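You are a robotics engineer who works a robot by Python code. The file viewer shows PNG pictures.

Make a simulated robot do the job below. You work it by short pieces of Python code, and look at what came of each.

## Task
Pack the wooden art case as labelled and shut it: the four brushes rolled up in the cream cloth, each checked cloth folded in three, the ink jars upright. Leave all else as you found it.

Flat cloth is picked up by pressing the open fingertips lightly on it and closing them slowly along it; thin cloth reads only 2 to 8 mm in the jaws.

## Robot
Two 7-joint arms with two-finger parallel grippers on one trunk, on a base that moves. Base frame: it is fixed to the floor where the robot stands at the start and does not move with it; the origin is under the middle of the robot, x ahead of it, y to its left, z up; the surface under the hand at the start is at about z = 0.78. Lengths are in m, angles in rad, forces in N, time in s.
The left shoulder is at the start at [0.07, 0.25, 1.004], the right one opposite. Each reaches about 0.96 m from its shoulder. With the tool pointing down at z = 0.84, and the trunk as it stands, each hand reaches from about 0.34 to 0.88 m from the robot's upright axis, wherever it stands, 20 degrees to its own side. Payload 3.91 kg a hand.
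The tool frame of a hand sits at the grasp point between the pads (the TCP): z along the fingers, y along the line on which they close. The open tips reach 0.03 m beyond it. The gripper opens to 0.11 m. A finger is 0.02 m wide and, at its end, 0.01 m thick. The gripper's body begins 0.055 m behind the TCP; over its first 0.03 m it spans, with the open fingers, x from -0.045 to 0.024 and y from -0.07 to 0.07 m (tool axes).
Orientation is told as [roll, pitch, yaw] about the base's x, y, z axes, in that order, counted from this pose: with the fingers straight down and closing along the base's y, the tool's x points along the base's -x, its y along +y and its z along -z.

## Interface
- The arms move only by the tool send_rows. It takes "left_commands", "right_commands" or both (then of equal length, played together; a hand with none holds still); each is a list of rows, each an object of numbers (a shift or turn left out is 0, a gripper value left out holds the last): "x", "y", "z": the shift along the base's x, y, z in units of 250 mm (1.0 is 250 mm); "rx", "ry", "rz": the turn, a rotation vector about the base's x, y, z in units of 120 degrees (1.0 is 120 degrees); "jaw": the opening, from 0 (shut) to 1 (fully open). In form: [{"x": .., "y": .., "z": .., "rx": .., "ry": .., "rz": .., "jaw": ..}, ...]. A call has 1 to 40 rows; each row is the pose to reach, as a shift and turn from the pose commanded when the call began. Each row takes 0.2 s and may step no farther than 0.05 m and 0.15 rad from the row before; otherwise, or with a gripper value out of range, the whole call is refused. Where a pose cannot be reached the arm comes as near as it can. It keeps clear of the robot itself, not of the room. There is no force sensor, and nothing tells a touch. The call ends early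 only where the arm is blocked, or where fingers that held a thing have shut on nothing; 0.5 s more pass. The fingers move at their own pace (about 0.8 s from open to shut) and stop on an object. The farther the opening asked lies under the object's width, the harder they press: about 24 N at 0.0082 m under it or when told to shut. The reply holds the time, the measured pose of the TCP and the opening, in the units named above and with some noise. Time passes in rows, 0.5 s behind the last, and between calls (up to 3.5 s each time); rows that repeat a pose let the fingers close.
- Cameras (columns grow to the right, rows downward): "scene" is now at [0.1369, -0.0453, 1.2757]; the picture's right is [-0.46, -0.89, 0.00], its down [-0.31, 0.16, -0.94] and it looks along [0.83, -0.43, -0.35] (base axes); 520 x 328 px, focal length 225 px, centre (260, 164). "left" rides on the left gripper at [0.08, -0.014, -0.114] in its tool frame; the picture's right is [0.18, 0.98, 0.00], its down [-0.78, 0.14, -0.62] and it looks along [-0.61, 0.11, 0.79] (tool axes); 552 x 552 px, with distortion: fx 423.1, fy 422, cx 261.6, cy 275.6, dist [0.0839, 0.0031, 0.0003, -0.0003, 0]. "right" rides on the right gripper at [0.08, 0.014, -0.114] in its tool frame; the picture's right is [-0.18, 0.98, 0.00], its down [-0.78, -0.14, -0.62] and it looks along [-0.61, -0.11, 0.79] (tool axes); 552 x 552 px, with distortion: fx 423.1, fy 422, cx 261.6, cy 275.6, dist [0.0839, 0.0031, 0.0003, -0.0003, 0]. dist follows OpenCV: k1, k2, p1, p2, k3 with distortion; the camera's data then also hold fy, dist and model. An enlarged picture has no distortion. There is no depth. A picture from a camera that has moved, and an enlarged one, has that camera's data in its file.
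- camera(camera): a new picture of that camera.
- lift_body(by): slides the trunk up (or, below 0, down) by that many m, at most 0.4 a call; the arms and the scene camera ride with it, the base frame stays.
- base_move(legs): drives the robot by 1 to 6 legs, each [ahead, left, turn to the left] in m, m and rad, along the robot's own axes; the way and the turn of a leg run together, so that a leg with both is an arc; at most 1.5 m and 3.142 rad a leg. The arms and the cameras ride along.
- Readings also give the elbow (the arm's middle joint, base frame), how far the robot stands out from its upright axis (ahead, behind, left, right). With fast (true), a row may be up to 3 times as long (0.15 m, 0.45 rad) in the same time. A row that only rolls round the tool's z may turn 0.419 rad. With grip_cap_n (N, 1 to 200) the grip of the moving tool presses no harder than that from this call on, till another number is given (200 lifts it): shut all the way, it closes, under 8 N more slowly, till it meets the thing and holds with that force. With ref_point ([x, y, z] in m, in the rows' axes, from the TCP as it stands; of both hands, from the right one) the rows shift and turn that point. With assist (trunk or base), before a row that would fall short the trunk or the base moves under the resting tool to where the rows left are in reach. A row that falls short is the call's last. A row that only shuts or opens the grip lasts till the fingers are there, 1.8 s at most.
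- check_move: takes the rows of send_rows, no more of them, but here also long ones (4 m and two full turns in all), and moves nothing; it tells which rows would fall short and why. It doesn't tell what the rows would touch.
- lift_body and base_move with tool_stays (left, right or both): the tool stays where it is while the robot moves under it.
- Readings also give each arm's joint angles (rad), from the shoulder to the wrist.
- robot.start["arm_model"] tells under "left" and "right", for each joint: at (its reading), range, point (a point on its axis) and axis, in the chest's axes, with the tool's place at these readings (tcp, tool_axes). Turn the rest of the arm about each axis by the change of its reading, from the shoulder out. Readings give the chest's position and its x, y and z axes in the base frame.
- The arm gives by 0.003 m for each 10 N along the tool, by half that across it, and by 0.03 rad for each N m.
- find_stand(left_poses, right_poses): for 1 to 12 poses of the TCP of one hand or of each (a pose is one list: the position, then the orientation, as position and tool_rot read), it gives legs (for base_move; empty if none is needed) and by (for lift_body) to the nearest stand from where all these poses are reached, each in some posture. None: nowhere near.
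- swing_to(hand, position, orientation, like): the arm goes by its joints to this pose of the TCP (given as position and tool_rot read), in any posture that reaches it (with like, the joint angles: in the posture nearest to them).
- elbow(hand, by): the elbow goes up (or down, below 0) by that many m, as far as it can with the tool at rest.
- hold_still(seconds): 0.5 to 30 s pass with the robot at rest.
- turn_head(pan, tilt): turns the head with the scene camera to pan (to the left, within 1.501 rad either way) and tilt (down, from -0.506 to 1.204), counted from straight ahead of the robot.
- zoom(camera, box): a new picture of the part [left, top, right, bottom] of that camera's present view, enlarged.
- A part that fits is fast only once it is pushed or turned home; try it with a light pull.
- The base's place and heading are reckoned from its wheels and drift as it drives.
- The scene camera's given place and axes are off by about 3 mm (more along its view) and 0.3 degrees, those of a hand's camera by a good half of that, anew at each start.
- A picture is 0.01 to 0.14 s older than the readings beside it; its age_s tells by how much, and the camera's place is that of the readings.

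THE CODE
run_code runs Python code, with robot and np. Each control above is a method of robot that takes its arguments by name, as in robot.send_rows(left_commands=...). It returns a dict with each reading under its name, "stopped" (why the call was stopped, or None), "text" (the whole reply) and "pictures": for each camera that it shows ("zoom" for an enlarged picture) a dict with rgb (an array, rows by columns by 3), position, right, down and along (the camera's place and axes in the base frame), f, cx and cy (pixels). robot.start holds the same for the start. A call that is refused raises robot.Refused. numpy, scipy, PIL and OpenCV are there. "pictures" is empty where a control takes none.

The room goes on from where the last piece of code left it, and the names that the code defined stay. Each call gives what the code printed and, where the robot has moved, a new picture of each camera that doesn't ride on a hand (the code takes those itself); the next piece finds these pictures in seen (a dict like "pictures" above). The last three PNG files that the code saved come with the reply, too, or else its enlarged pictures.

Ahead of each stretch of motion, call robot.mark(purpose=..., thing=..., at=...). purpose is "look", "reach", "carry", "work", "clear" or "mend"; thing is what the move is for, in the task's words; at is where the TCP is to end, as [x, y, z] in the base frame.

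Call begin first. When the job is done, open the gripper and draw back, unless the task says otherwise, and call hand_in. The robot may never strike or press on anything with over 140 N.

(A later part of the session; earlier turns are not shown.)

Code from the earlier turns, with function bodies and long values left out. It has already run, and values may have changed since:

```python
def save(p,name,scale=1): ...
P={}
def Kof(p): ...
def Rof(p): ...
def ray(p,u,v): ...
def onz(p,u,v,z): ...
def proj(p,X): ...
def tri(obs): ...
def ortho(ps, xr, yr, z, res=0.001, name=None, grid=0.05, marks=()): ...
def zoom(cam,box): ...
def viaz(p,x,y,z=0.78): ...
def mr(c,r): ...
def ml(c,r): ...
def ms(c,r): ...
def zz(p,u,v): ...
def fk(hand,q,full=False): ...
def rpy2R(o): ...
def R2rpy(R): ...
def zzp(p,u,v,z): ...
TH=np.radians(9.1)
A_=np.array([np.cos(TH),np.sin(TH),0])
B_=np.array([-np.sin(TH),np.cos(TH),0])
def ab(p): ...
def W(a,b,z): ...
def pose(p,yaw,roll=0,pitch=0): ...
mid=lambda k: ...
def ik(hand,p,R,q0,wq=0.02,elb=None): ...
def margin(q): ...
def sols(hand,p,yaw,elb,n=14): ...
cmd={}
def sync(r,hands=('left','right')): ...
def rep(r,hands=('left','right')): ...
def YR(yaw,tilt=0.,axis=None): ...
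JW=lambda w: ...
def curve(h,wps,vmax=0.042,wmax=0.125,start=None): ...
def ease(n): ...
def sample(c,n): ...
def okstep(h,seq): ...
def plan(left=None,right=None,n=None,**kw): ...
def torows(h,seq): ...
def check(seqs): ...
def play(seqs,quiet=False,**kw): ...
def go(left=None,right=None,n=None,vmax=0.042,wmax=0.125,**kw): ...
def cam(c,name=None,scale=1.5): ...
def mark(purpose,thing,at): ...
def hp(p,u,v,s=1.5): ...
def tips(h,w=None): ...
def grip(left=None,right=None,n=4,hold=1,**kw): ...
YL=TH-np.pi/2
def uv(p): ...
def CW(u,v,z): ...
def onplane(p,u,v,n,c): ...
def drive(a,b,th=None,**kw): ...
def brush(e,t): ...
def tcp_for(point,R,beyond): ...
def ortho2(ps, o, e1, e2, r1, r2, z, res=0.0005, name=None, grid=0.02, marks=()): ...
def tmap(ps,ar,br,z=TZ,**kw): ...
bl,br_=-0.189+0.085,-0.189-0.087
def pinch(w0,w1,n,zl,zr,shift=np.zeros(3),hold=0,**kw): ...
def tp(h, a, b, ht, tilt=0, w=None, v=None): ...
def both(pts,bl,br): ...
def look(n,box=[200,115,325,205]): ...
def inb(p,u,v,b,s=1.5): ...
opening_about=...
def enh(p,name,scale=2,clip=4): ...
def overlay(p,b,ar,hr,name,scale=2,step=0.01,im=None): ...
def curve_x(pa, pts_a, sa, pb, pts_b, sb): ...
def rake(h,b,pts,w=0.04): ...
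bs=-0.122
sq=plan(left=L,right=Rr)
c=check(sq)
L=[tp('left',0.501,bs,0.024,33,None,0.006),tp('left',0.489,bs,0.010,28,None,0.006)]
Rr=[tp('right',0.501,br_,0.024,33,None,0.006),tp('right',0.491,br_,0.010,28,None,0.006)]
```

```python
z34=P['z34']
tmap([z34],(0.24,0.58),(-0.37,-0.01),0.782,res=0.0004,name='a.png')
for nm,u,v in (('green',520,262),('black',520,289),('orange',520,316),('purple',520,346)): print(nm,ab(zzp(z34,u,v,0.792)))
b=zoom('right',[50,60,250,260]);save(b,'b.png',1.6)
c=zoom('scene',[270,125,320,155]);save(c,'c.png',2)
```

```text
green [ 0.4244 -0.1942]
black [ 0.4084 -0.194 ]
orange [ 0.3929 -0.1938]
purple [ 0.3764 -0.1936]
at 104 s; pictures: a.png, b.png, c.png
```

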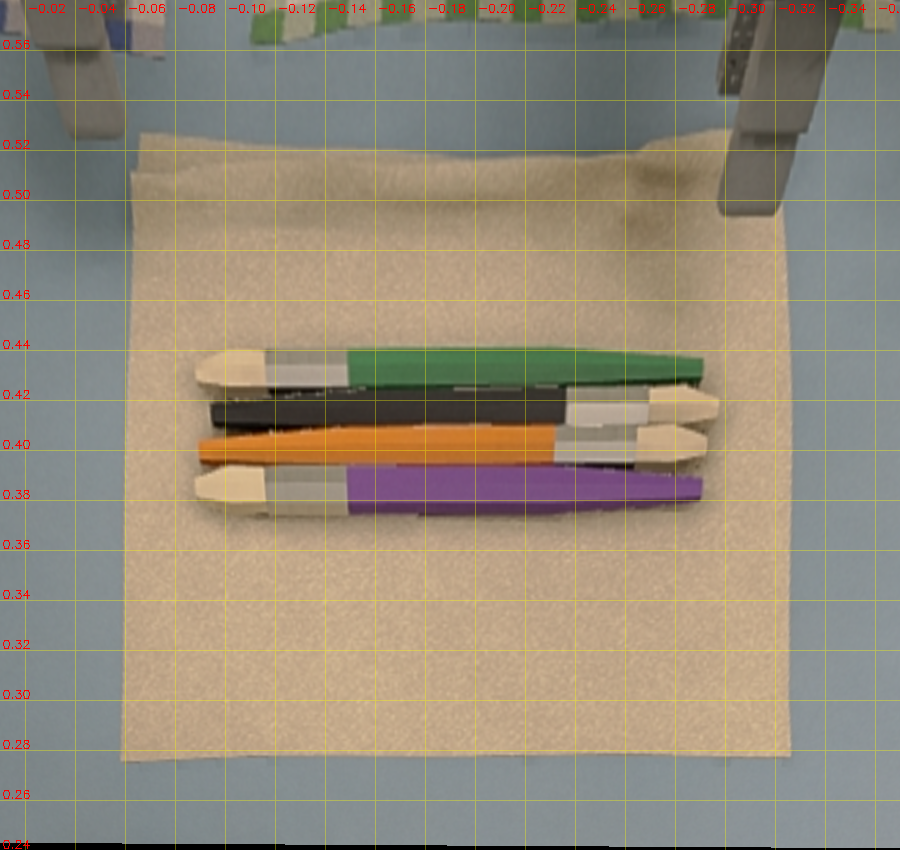

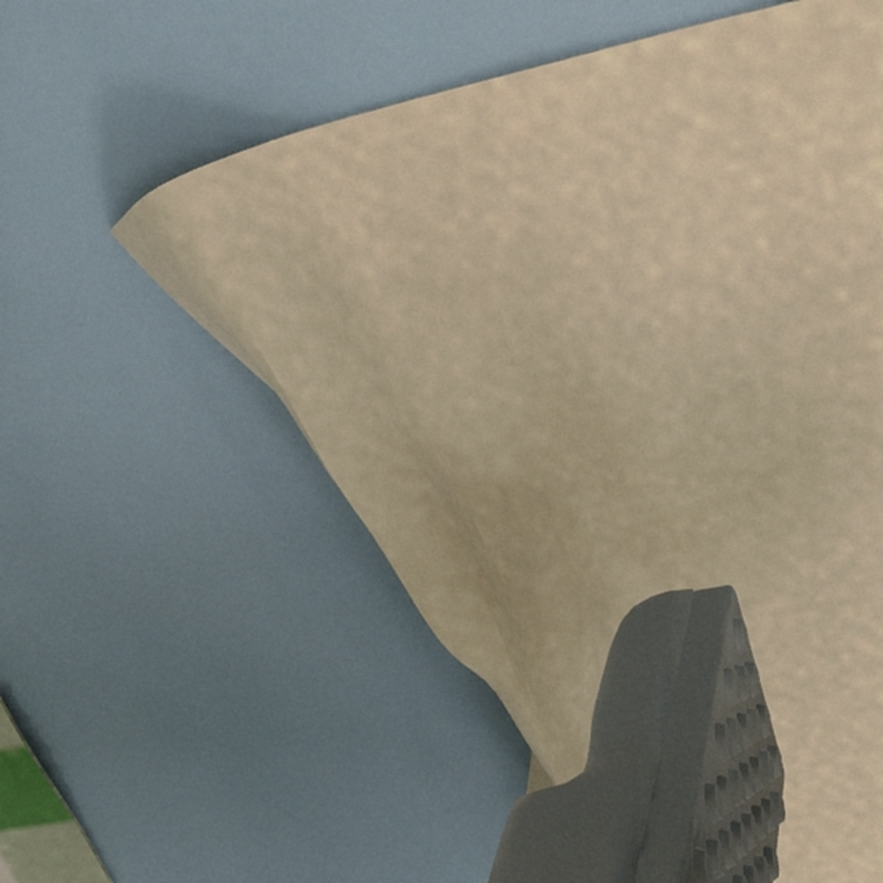

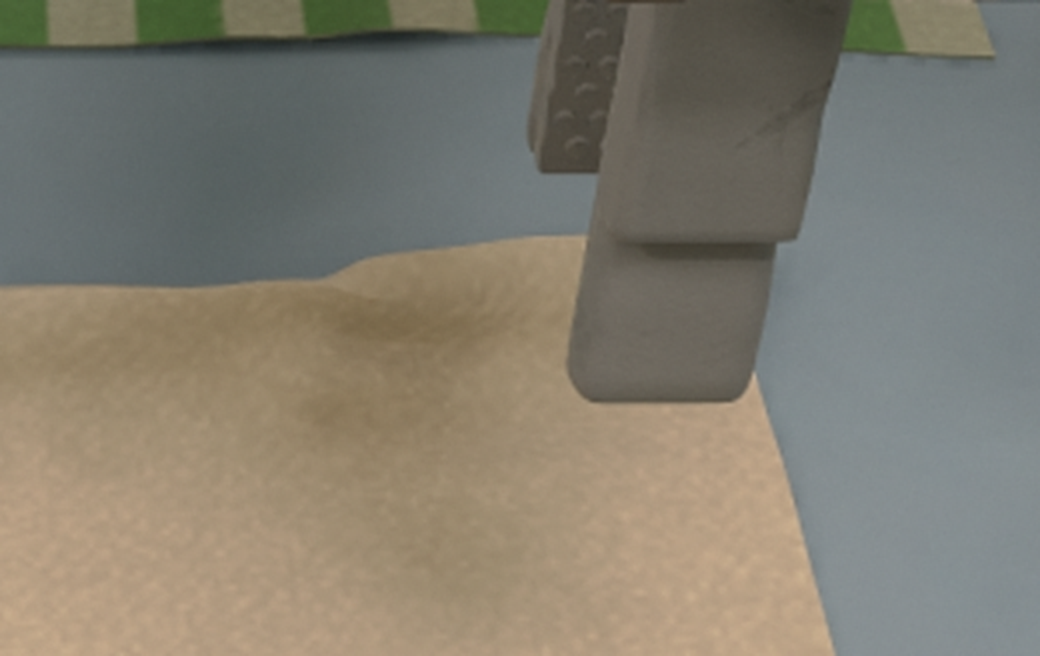

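```python
l34=P['l34'];print('green head',ab(onz(*hp(l34,261,283),0.797)),'black tail',ab(onz(*hp(l34,217,290),0.792)))
bh=-0.108
mark('mend','green brush, onto the other three',tp('left',0.452,bh,0.0152)[0])
go(left=[tp('left',0.430,bh+0.005,0.038,0,0.0,0.02),tp('left',0.4235,bh,0.022,0,0.0,0.008),tp('left',0.4235,bh,0.0152,0,0.0,0.004)],
   right=[tp('right',0.41,-0.34,0.085,0,0.03,0.02)])
look(35,[200,125,325,205])
```

```text
green head [ 0.4283 -0.0979] black tail [ 0.4126 -0.106 ]
left [ 0.4353 -0.0415  0.8256] ab [ 0.4233 -0.1098] err [ 0.  -1.8  1.1] rot [  0.1   0.  -81.1] open 0.0 q [ 1.77  0.51 -1.78  1.86  1.7  -1.41 -0.24] el [0.2712, 0.287, 1.0749]
right [ 0.4593 -0.2722  0.8988] ab [ 0.4105 -0.3414] err [ 0.7 -1.3 -0.2] rot [ 0.  -0.2 99.2] open 0.0294 q [ 1.94  0.7  -1.8   1.95  1.84 -1.48 -0.38] el [0.3582, -0.6298, 1.1199]
t 106.3 base [-0.0814, -0.198, 0.149] chest [-0.0779, -0.1997, 1.0075]
at 106 s; pictures: scene, l35.png, r35.png, z35.png
```

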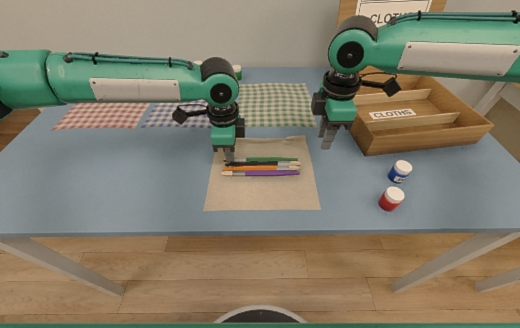

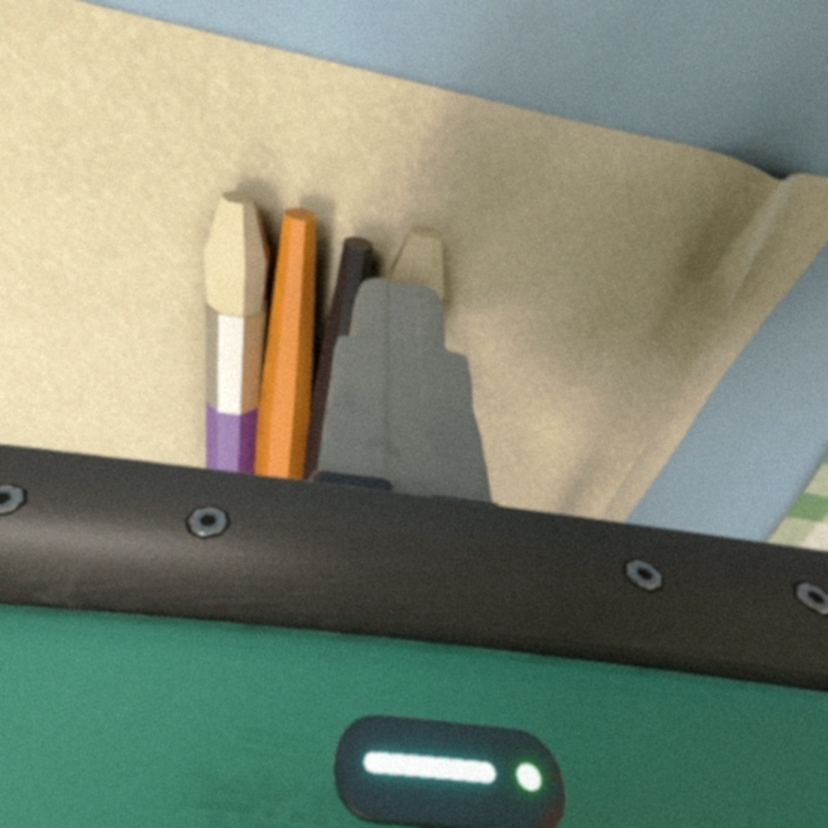

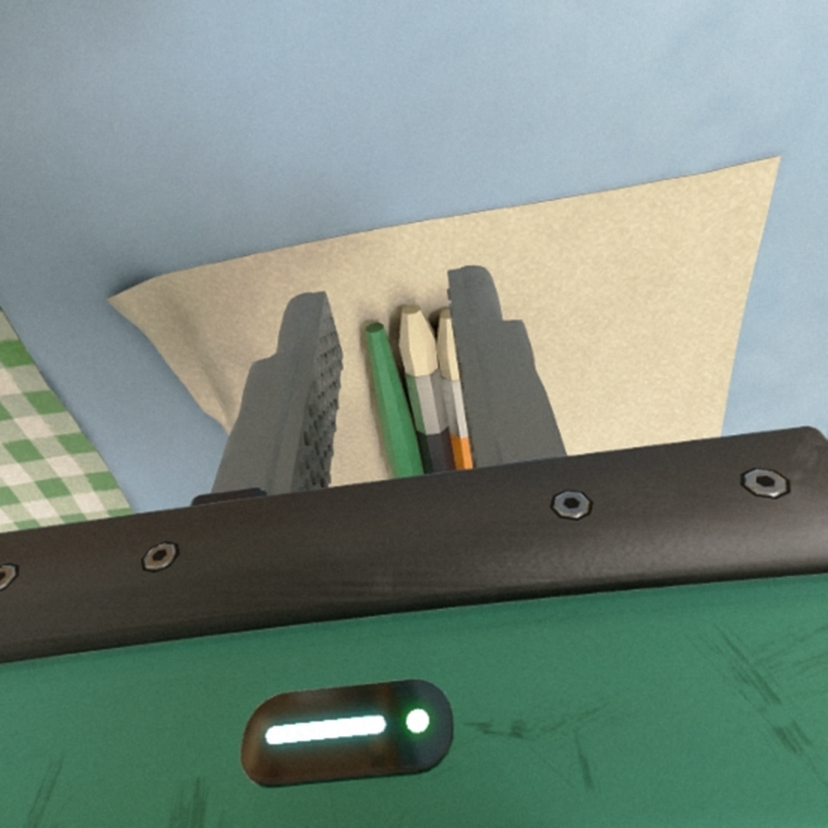

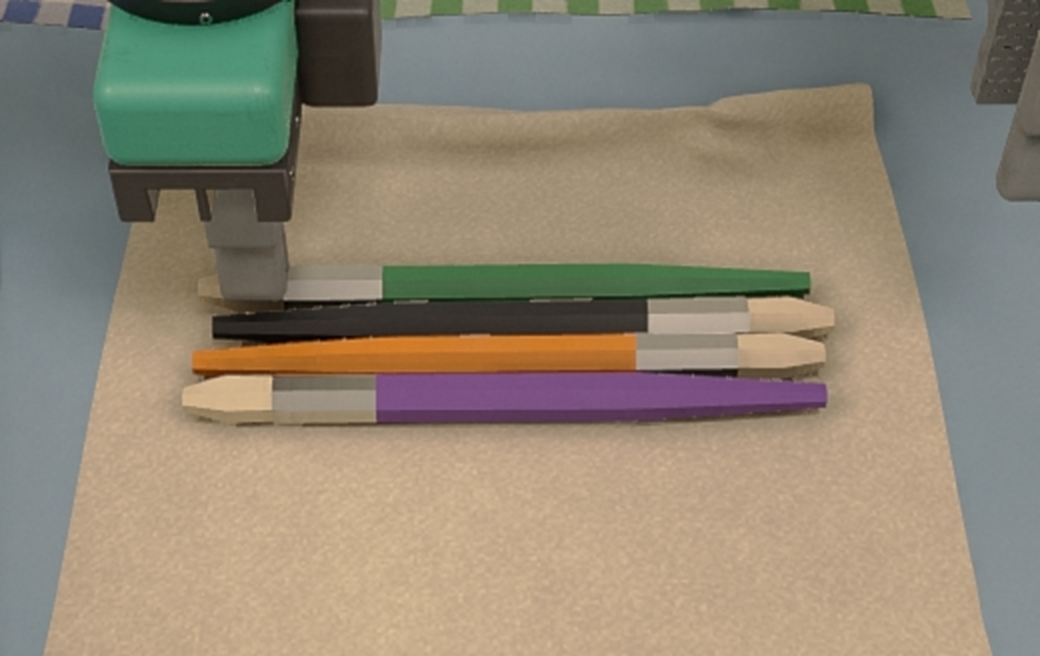

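```python
go(left=[tp('left',0.430,bh,0.0143,0,0.0,0.005),tp('left',0.455,bh,0.0140,0,0.0,0.007),tp('left',0.458,bh-0.005,0.026,0,0.0,0.01),tp('left',0.442,-0.186,0.034,0,0.021,0.025)])
look(36,[200,125,325,205])
```

```text
left [ 0.4659 -0.1155  0.844 ] ab [ 0.4418 -0.1877] err [ 0.  -1.7  0.7] rot [  0.2   0.1 -81.1] open 0.0212 q [ 1.78  0.31 -1.75  1.69  1.74 -1.44 -0.22] el [0.3079, 0.219, 1.0831]
t 109.0 base [-0.0814, -0.198, 0.149] chest [-0.0775, -0.1998, 1.0068]
at 109 s; pictures: scene, l36.png, r36.png, z36.png
```

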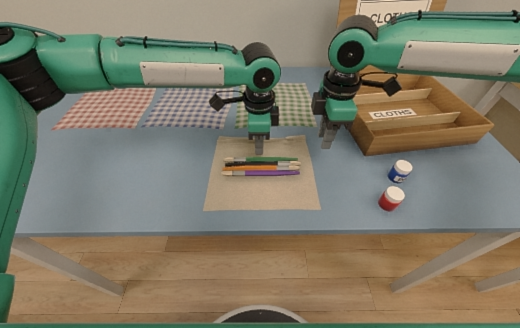

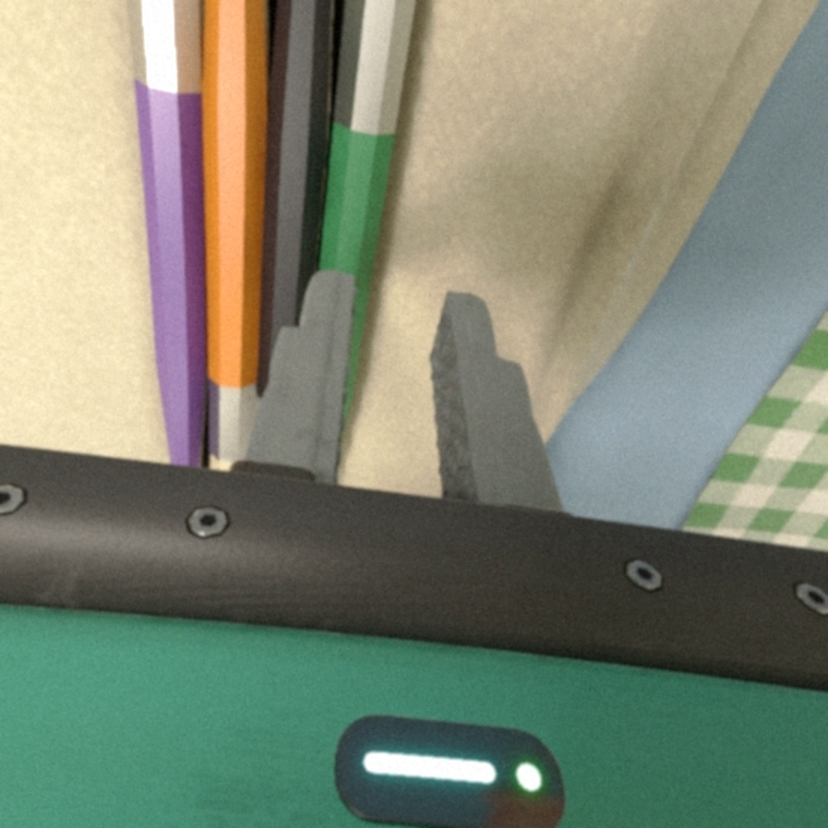

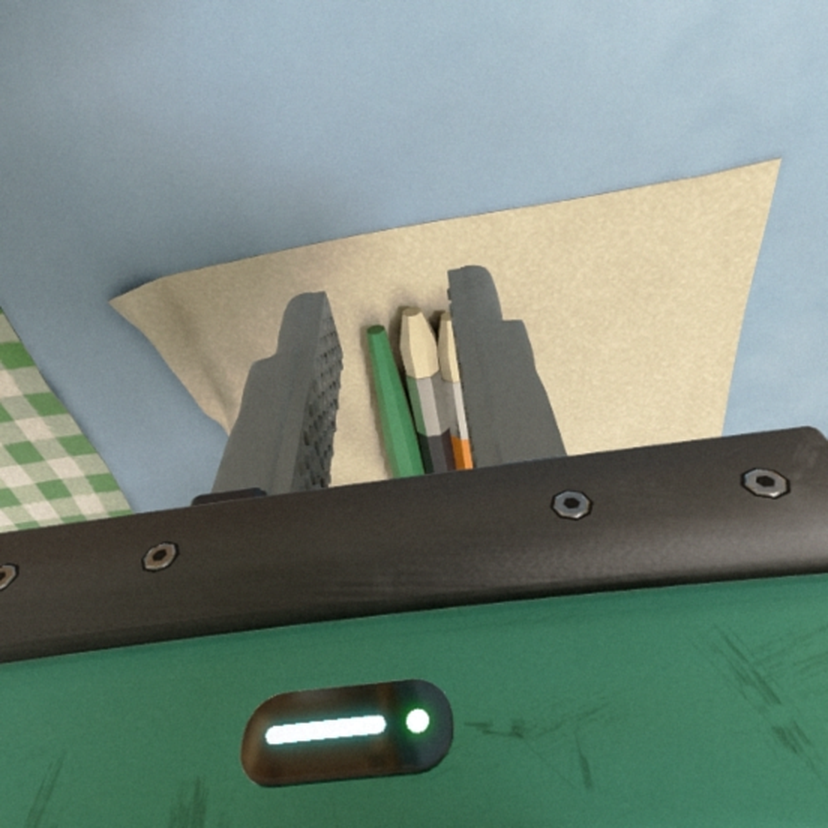

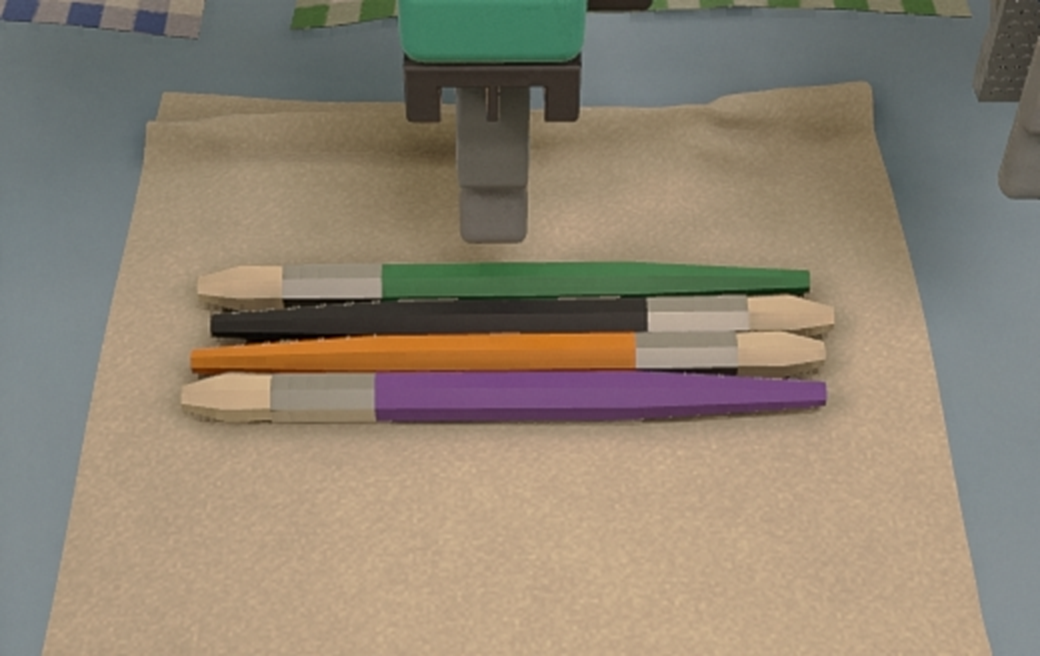

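```python
l36=P['l36'];ga=ab(onz(*hp(l36,356,200),0.793));print('green',ga,'black',ab(onz(*hp(l36,297,200),0.793)))
bh=-0.188;a0=ga[0]-0.0025
r=go(left=[tp('left',a0,bh,0.022,0,0.0,0.012),tp('left',a0,bh,0.0115,0,0.0,0.004)])
look(37,[200,125,325,205])
```

```text
green [ 0.4283 -0.1668] black [ 0.4134 -0.1696]
left [ 0.4499 -0.1203  0.8229] ab [ 0.4252 -0.1899] err [-0.3 -2.   2.1] rot [  0.2   0.  -81.1] open 0.0 q [ 1.75  0.32 -1.76  1.74  1.71 -1.41 -0.17] el [0.31, 0.2201, 1.0721]
t 110.3 base [-0.0814, -0.198, 0.149] chest [-0.0777, -0.1999, 1.0069]
at 110 s; pictures: scene, l37.png, r37.png, z37.png
```

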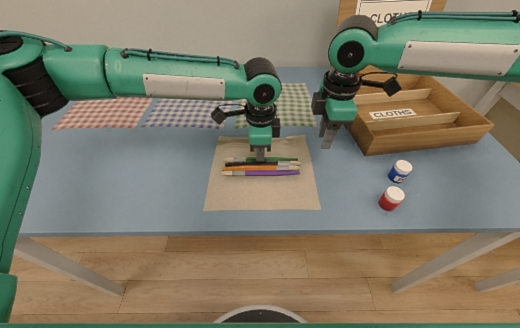

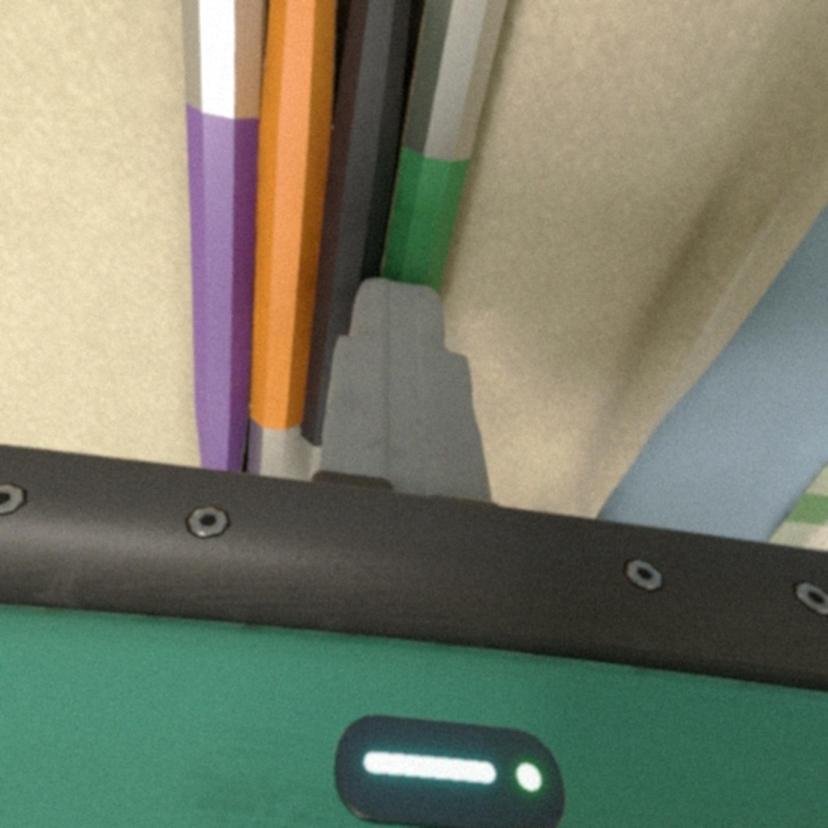

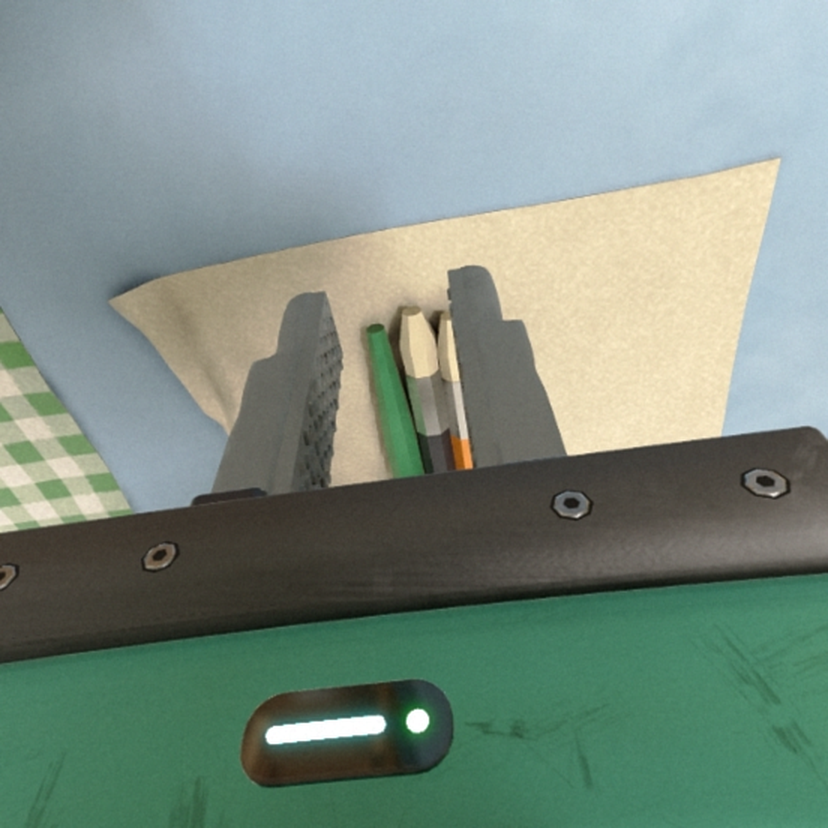

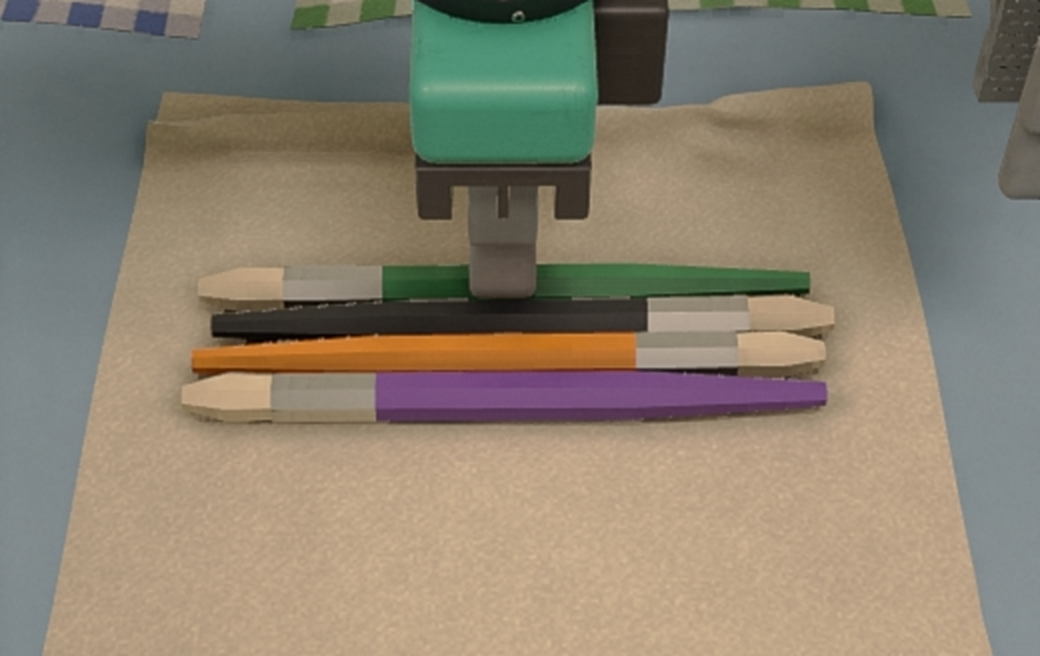

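```python
go(left=[tp('left',a0+0.029,bh,0.0115,0,0.0,0.006),tp('left',a0+0.030,bh,0.022,0,0.0,0.008),tp('left',0.443,bh,0.026,0,0.020,0.012)])
look(38,[200,125,325,205])
```

```text
left [ 0.4671 -0.1175  0.8363] ab [ 0.4426 -0.1899] err [-0.1 -1.9  1. ] rot [  0.1   0.1 -81.1] open 0.0196 q [ 1.76  0.31 -1.75  1.69  1.74 -1.43 -0.22] el [0.31, 0.2159, 1.0781]
t 112.4 base [-0.0814, -0.198, 0.149] chest [-0.0776, -0.1998, 1.0067]
at 112 s; pictures: scene, l38.png, r38.png, z38.png
```

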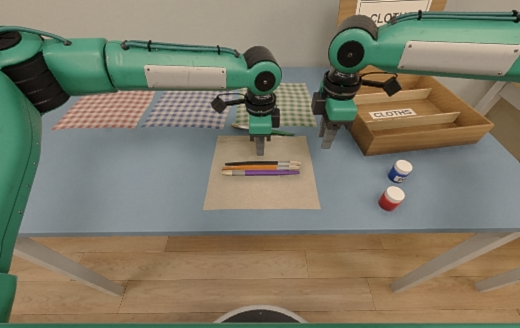

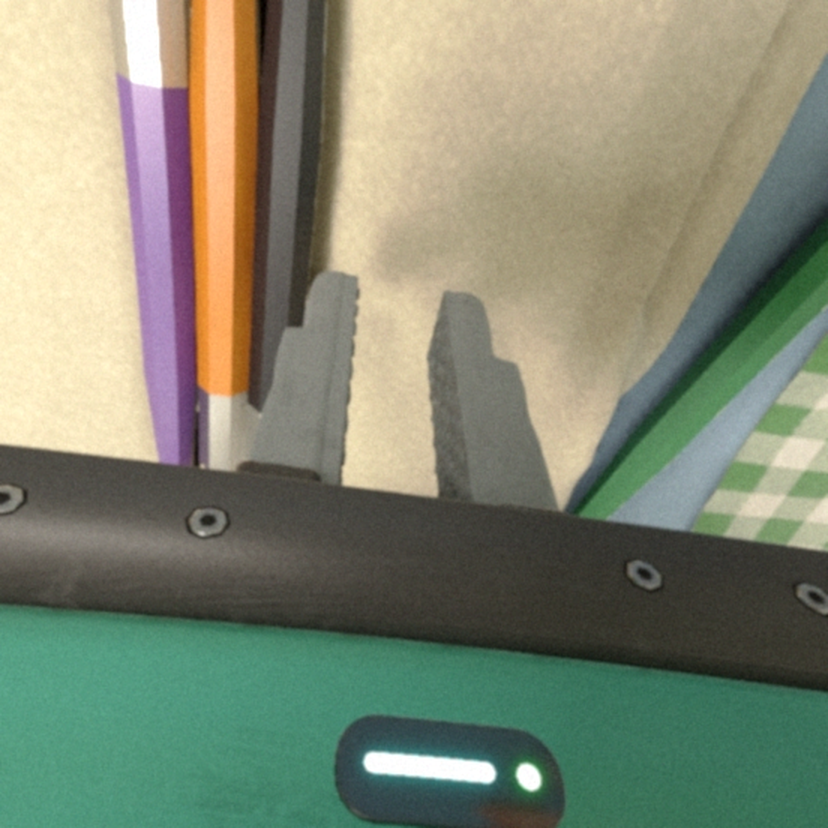

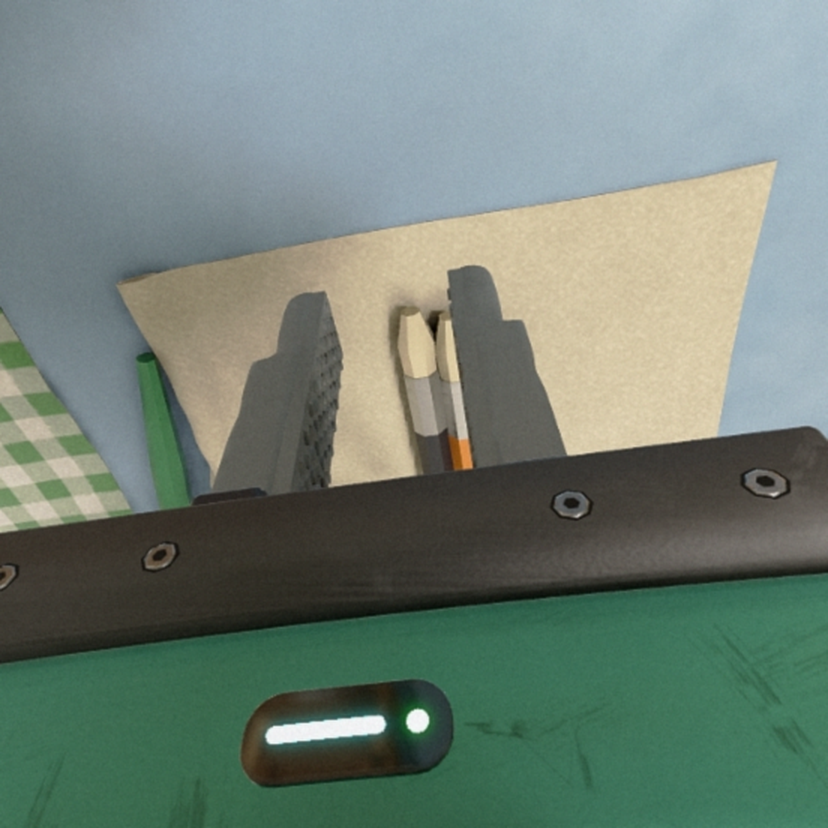

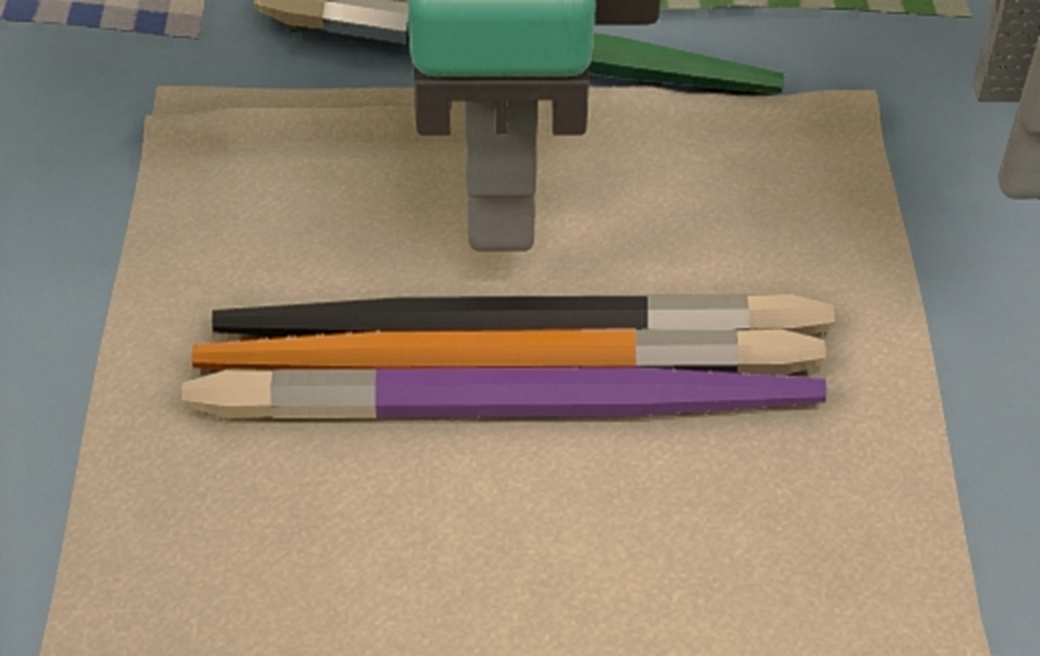

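```python
z38=P['z38']
e=zzp(z38,781,83,0.789);t=zzp(z38,258,3,0.790);mg,dg=brush(e,t)
yg=np.arctan2(dg[1],dg[0])-np.pi
mark('mend','green brush, onto the other three',[mg[0],mg[1],0.809])
go(left=[(W(0.50,-0.19,0.858),None,0.028,0.025),([mg[0],mg[1],0.855],YR(yg),0.028,0.025)])
look(39,[200,105,325,185])
```

```text
[ 0.522  -0.2902] [ 0.5671 -0.0981] mid [ 0.5445 -0.1941] dir 85.88540606177354
left [ 0.5683 -0.1076  0.8553] ab [ 0.5441 -0.1961] err [-0.1 -2.   0.3] rot [ -0.3   0.1 -93.9] open 0.0285 q [ 1.73  0.2  -1.72  1.3   1.75 -1.51 -0.71] el [0.327, 0.1759, 1.068]
t 114.2 base [-0.0814, -0.198, 0.149] chest [-0.0773, -0.1999, 1.0068]
at 114 s; pictures: scene, l39.png, r39.png, z39.png
```

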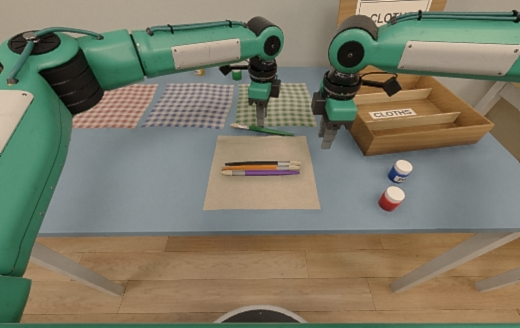

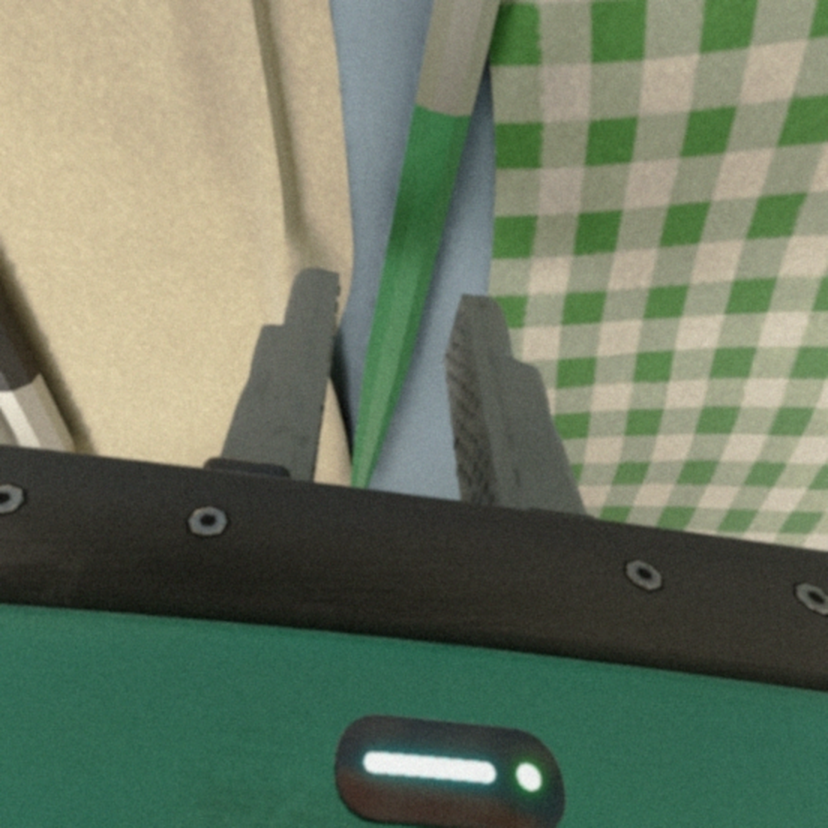

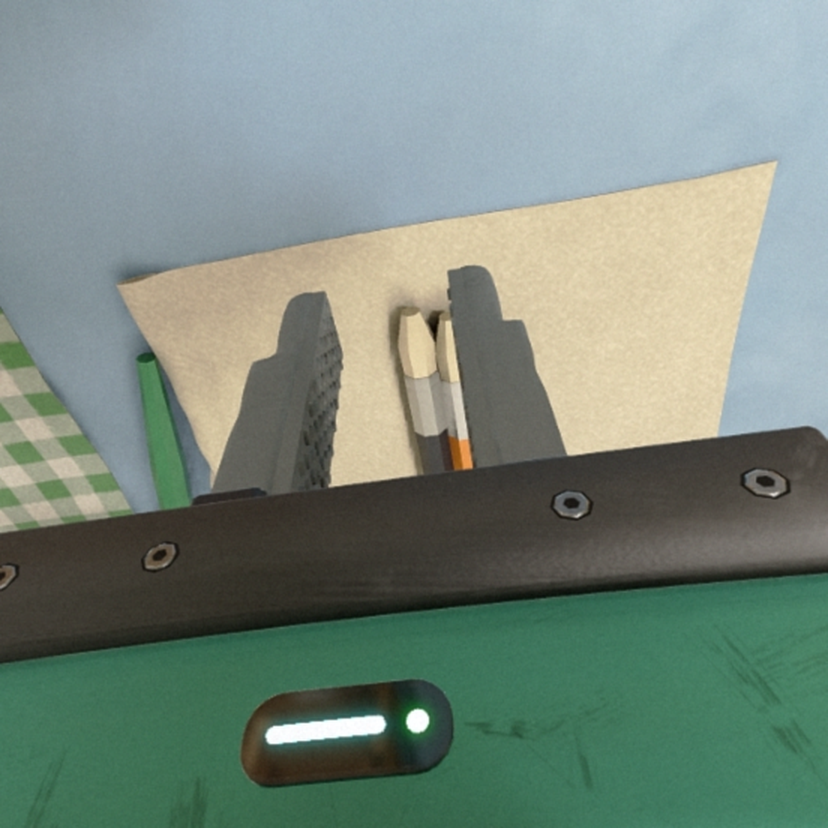

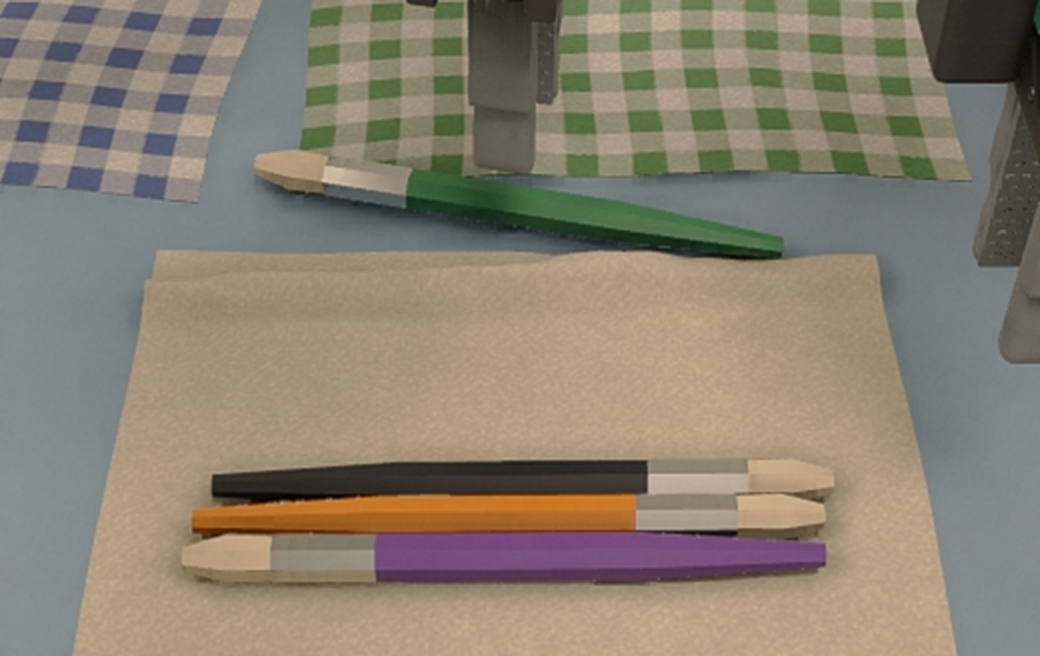

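```python
l39=P['l39']
f1=onz(*hp(l39,444,112),0.787);f2=onz(*hp(l39,385,370),0.787);dg=(f1-f2)/np.linalg.norm(f1-f2)
gp=f1-0.037*dg;print(ab(gp),np.degrees(np.arctan2(dg[1],dg[0])),'edges',ab(onz(*hp(l39,352,240),0.78)),ab(onz(*hp(l39,492,260),0.78)))
yg=np.arctan2(dg[1],dg[0])-np.pi
gp=gp+0.0015*B_
go(left=[([gp[0],gp[1],0.83],YR(yg),0.024,0.02),([gp[0],gp[1],0.8115],None,0.024,0.008)],quiet=True)
pl=np.array([gp[0],gp[1],0.8078]);Rg=cmd['left'][1]
r=play({'left':[(pl+[0,0,0.002],Rg,JW(0.020)),(pl,Rg,JW(0.017)),(pl,Rg,0.0),(pl,Rg,0.0)]})
cam('left','l40')
if r['left_opening']>0.011:
    go(left=[(pl+[0,0,0.022],None,None,0.012),(W(0.46,-0.19,0.848),YR(YL),None,0.03),(W(0.389,-0.186,0.838),None,None,0.02)])
    look(41,[200,125,325,205])
```

```text
[ 0.5499 -0.1933] 85.11904911807231 edges [ 0.5311 -0.1935] [ 0.5745 -0.2021]
left [ 0.5727 -0.1034  0.8098] ab [ 0.5491 -0.1927] err [-0.6 -1.   2. ] rot [  0.    0.  -94.7] open 0.0138 q [ 1.68  0.2  -1.76  1.29  1.72 -1.44 -0.73] el [0.3299, 0.1769, 1.047]
t 117.0 base [-0.0814, -0.198, 0.149] chest [-0.0775, -0.2, 1.0072]
left [ 0.4135 -0.1229  0.8392] ab [ 0.3889 -0.1868] err [-0.  -0.8  1.2] rot [  0.    0.  -81.1] open 0.0138 q [ 1.78  0.34 -1.75  1.85  1.73 -1.42 -0.08] el [0.303, 0.2281, 1.085]
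t 119.6 base [-0.0814, -0.198, 0.149] chest [-0.0776, -0.1999, 1.0073]
at 120 s; pictures: scene, l41.png, r41.png, z41.png
```

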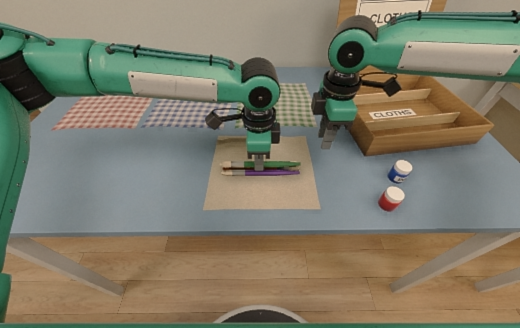

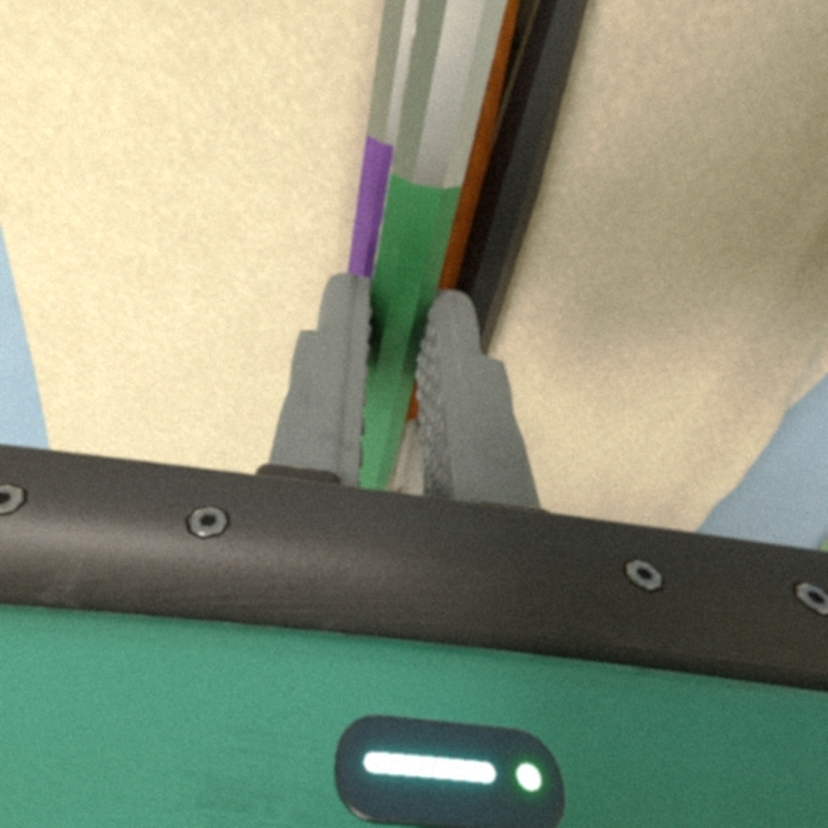

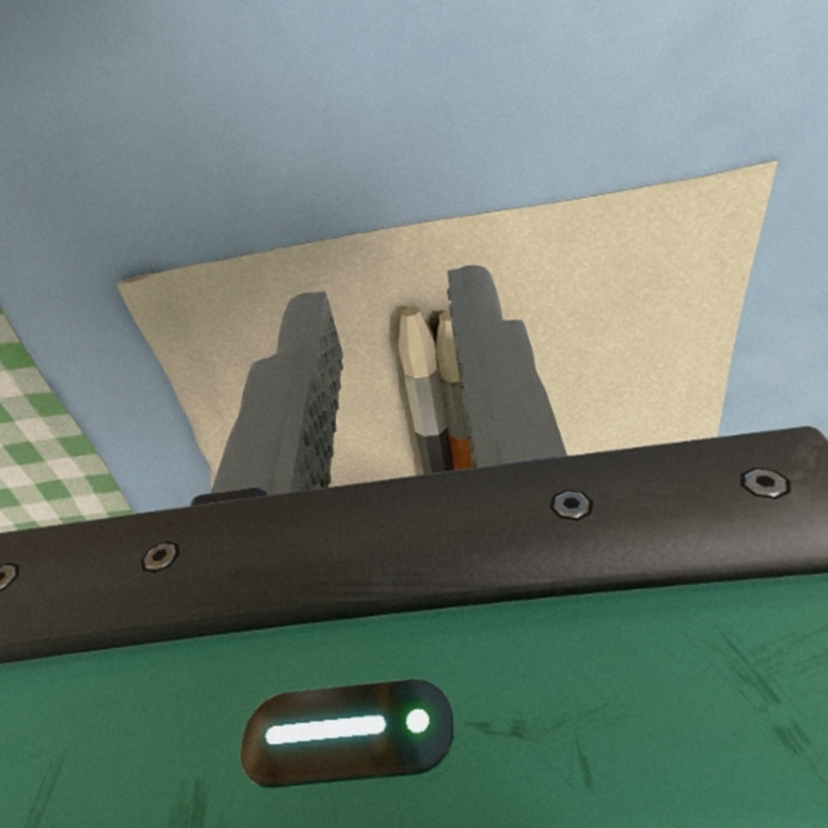

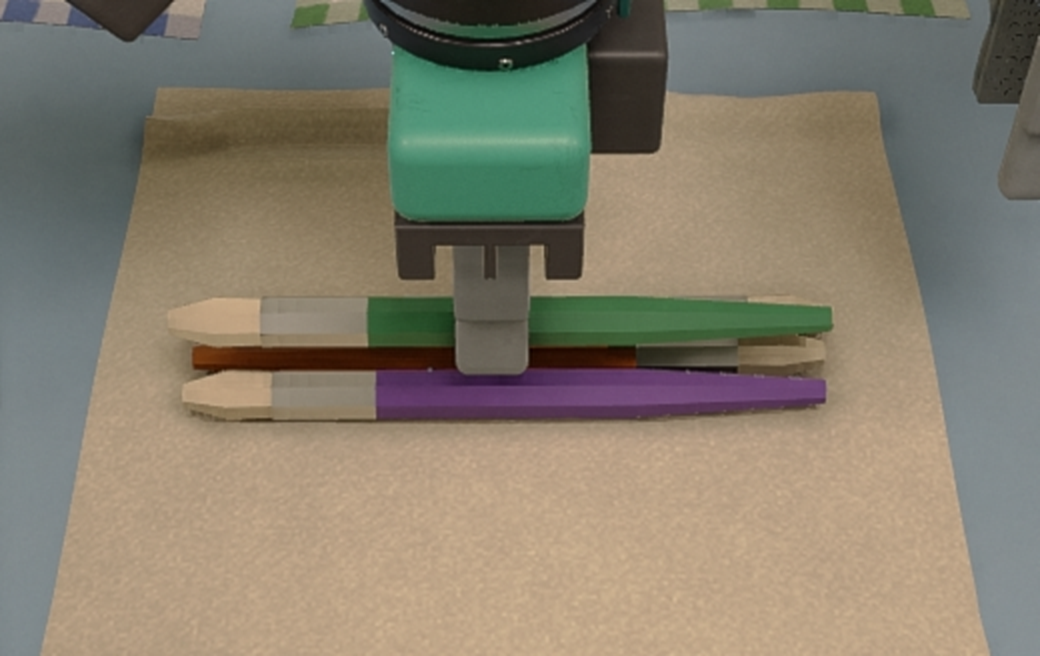

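```python
l41=P['l41'];p1=ab(onz(*hp(l41,358,200),0.787));k1=ab(onz(*hp(l41,541,200),0.787));print(p1,k1)
tgt=W(p1[0]+0.0160,-0.187,0.8238);print(ab(tgt))
mark('mend','green brush, onto the other three',tgt)
go(left=[(tgt,None,None,0.005)])
grip(left=0.024,n=3)
YAW={'left':TH,'right':TH}
mark('reach','near corners of the cream cloth',tp('left',0.286,-0.081,0)[0])
sq=plan(left=[(tgt+[0,0,0.03],None,None,0.02),(W(0.34,-0.11,0.875),YR(TH-0.6),0.032),tp('left',0.288,-0.081,0.04,0,0.032,0.03)],
        right=[(W(0.34,-0.33,0.885),YR(TH+0.6),0.032),tp('right',0.288,-0.304,0.04,0,0.032,0.03)])
c=check(sq)
if 'every row' in c['text']:
    play(sq);look(42,[190,135,335,230])
```

```text
[ 0.3757 -0.1665] [ 0.4225 -0.1585]
[ 0.3917 -0.187 ]
left [ 0.4158 -0.1232  0.825 ] ab [ 0.3911 -0.1874] err [-0.5 -0.5  1.2] rot [  0.    0.  -81.2] open 0.0138 q [ 1.76  0.34 -1.76  1.85  1.71 -1.4  -0.09] el [0.306, 0.2269, 1.0771]
t 120.7 base [-0.0814, -0.198, 0.149] chest [-0.0776, -0.1998, 1.0073]
left [ 0.4159 -0.1242  0.8253] ab [ 0.391  -0.1884] err [-0.4 -1.5  1.5] rot [ -0.1   0.1 -80.9] open 0.0239 q [ 1.76  0.33 -1.76  1.84  1.71 -1.4  -0.08] el [0.306, 0.2261, 1.0769]
t 121.7 base [-0.0814, -0.198, 0.149] chest [-0.0776, -0.1999, 1.0073]
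18 rows: every row is in reach
left [ 0.2965 -0.0357  0.8501] ab [ 0.2871 -0.0821] err [-0.7 -1.3  0.8] rot [0.3 0.  9. ] open 0.0308 q [ 1.96  0.61 -1.87  2.28  1.77 -1.32  1.6 ] el [0.2282, 0.3171, 1.13]
right [ 0.3329 -0.2557  0.8539] ab [ 0.2883 -0.3051] err [ 0.4 -1.1 -0.1] rot [-0.1  0.1  9. ] open 0.0324 q [ 2.05  0.63 -1.96  2.29  1.81 -1.26  1.54] el [0.355, -0.6089, 1.1538]
t 125.8 base [-0.0814, -0.198, 0.149] chest [-0.0786, -0.1997, 1.0064]
at 126 s; pictures: scene, l42.png, r42.png, z42.png
```

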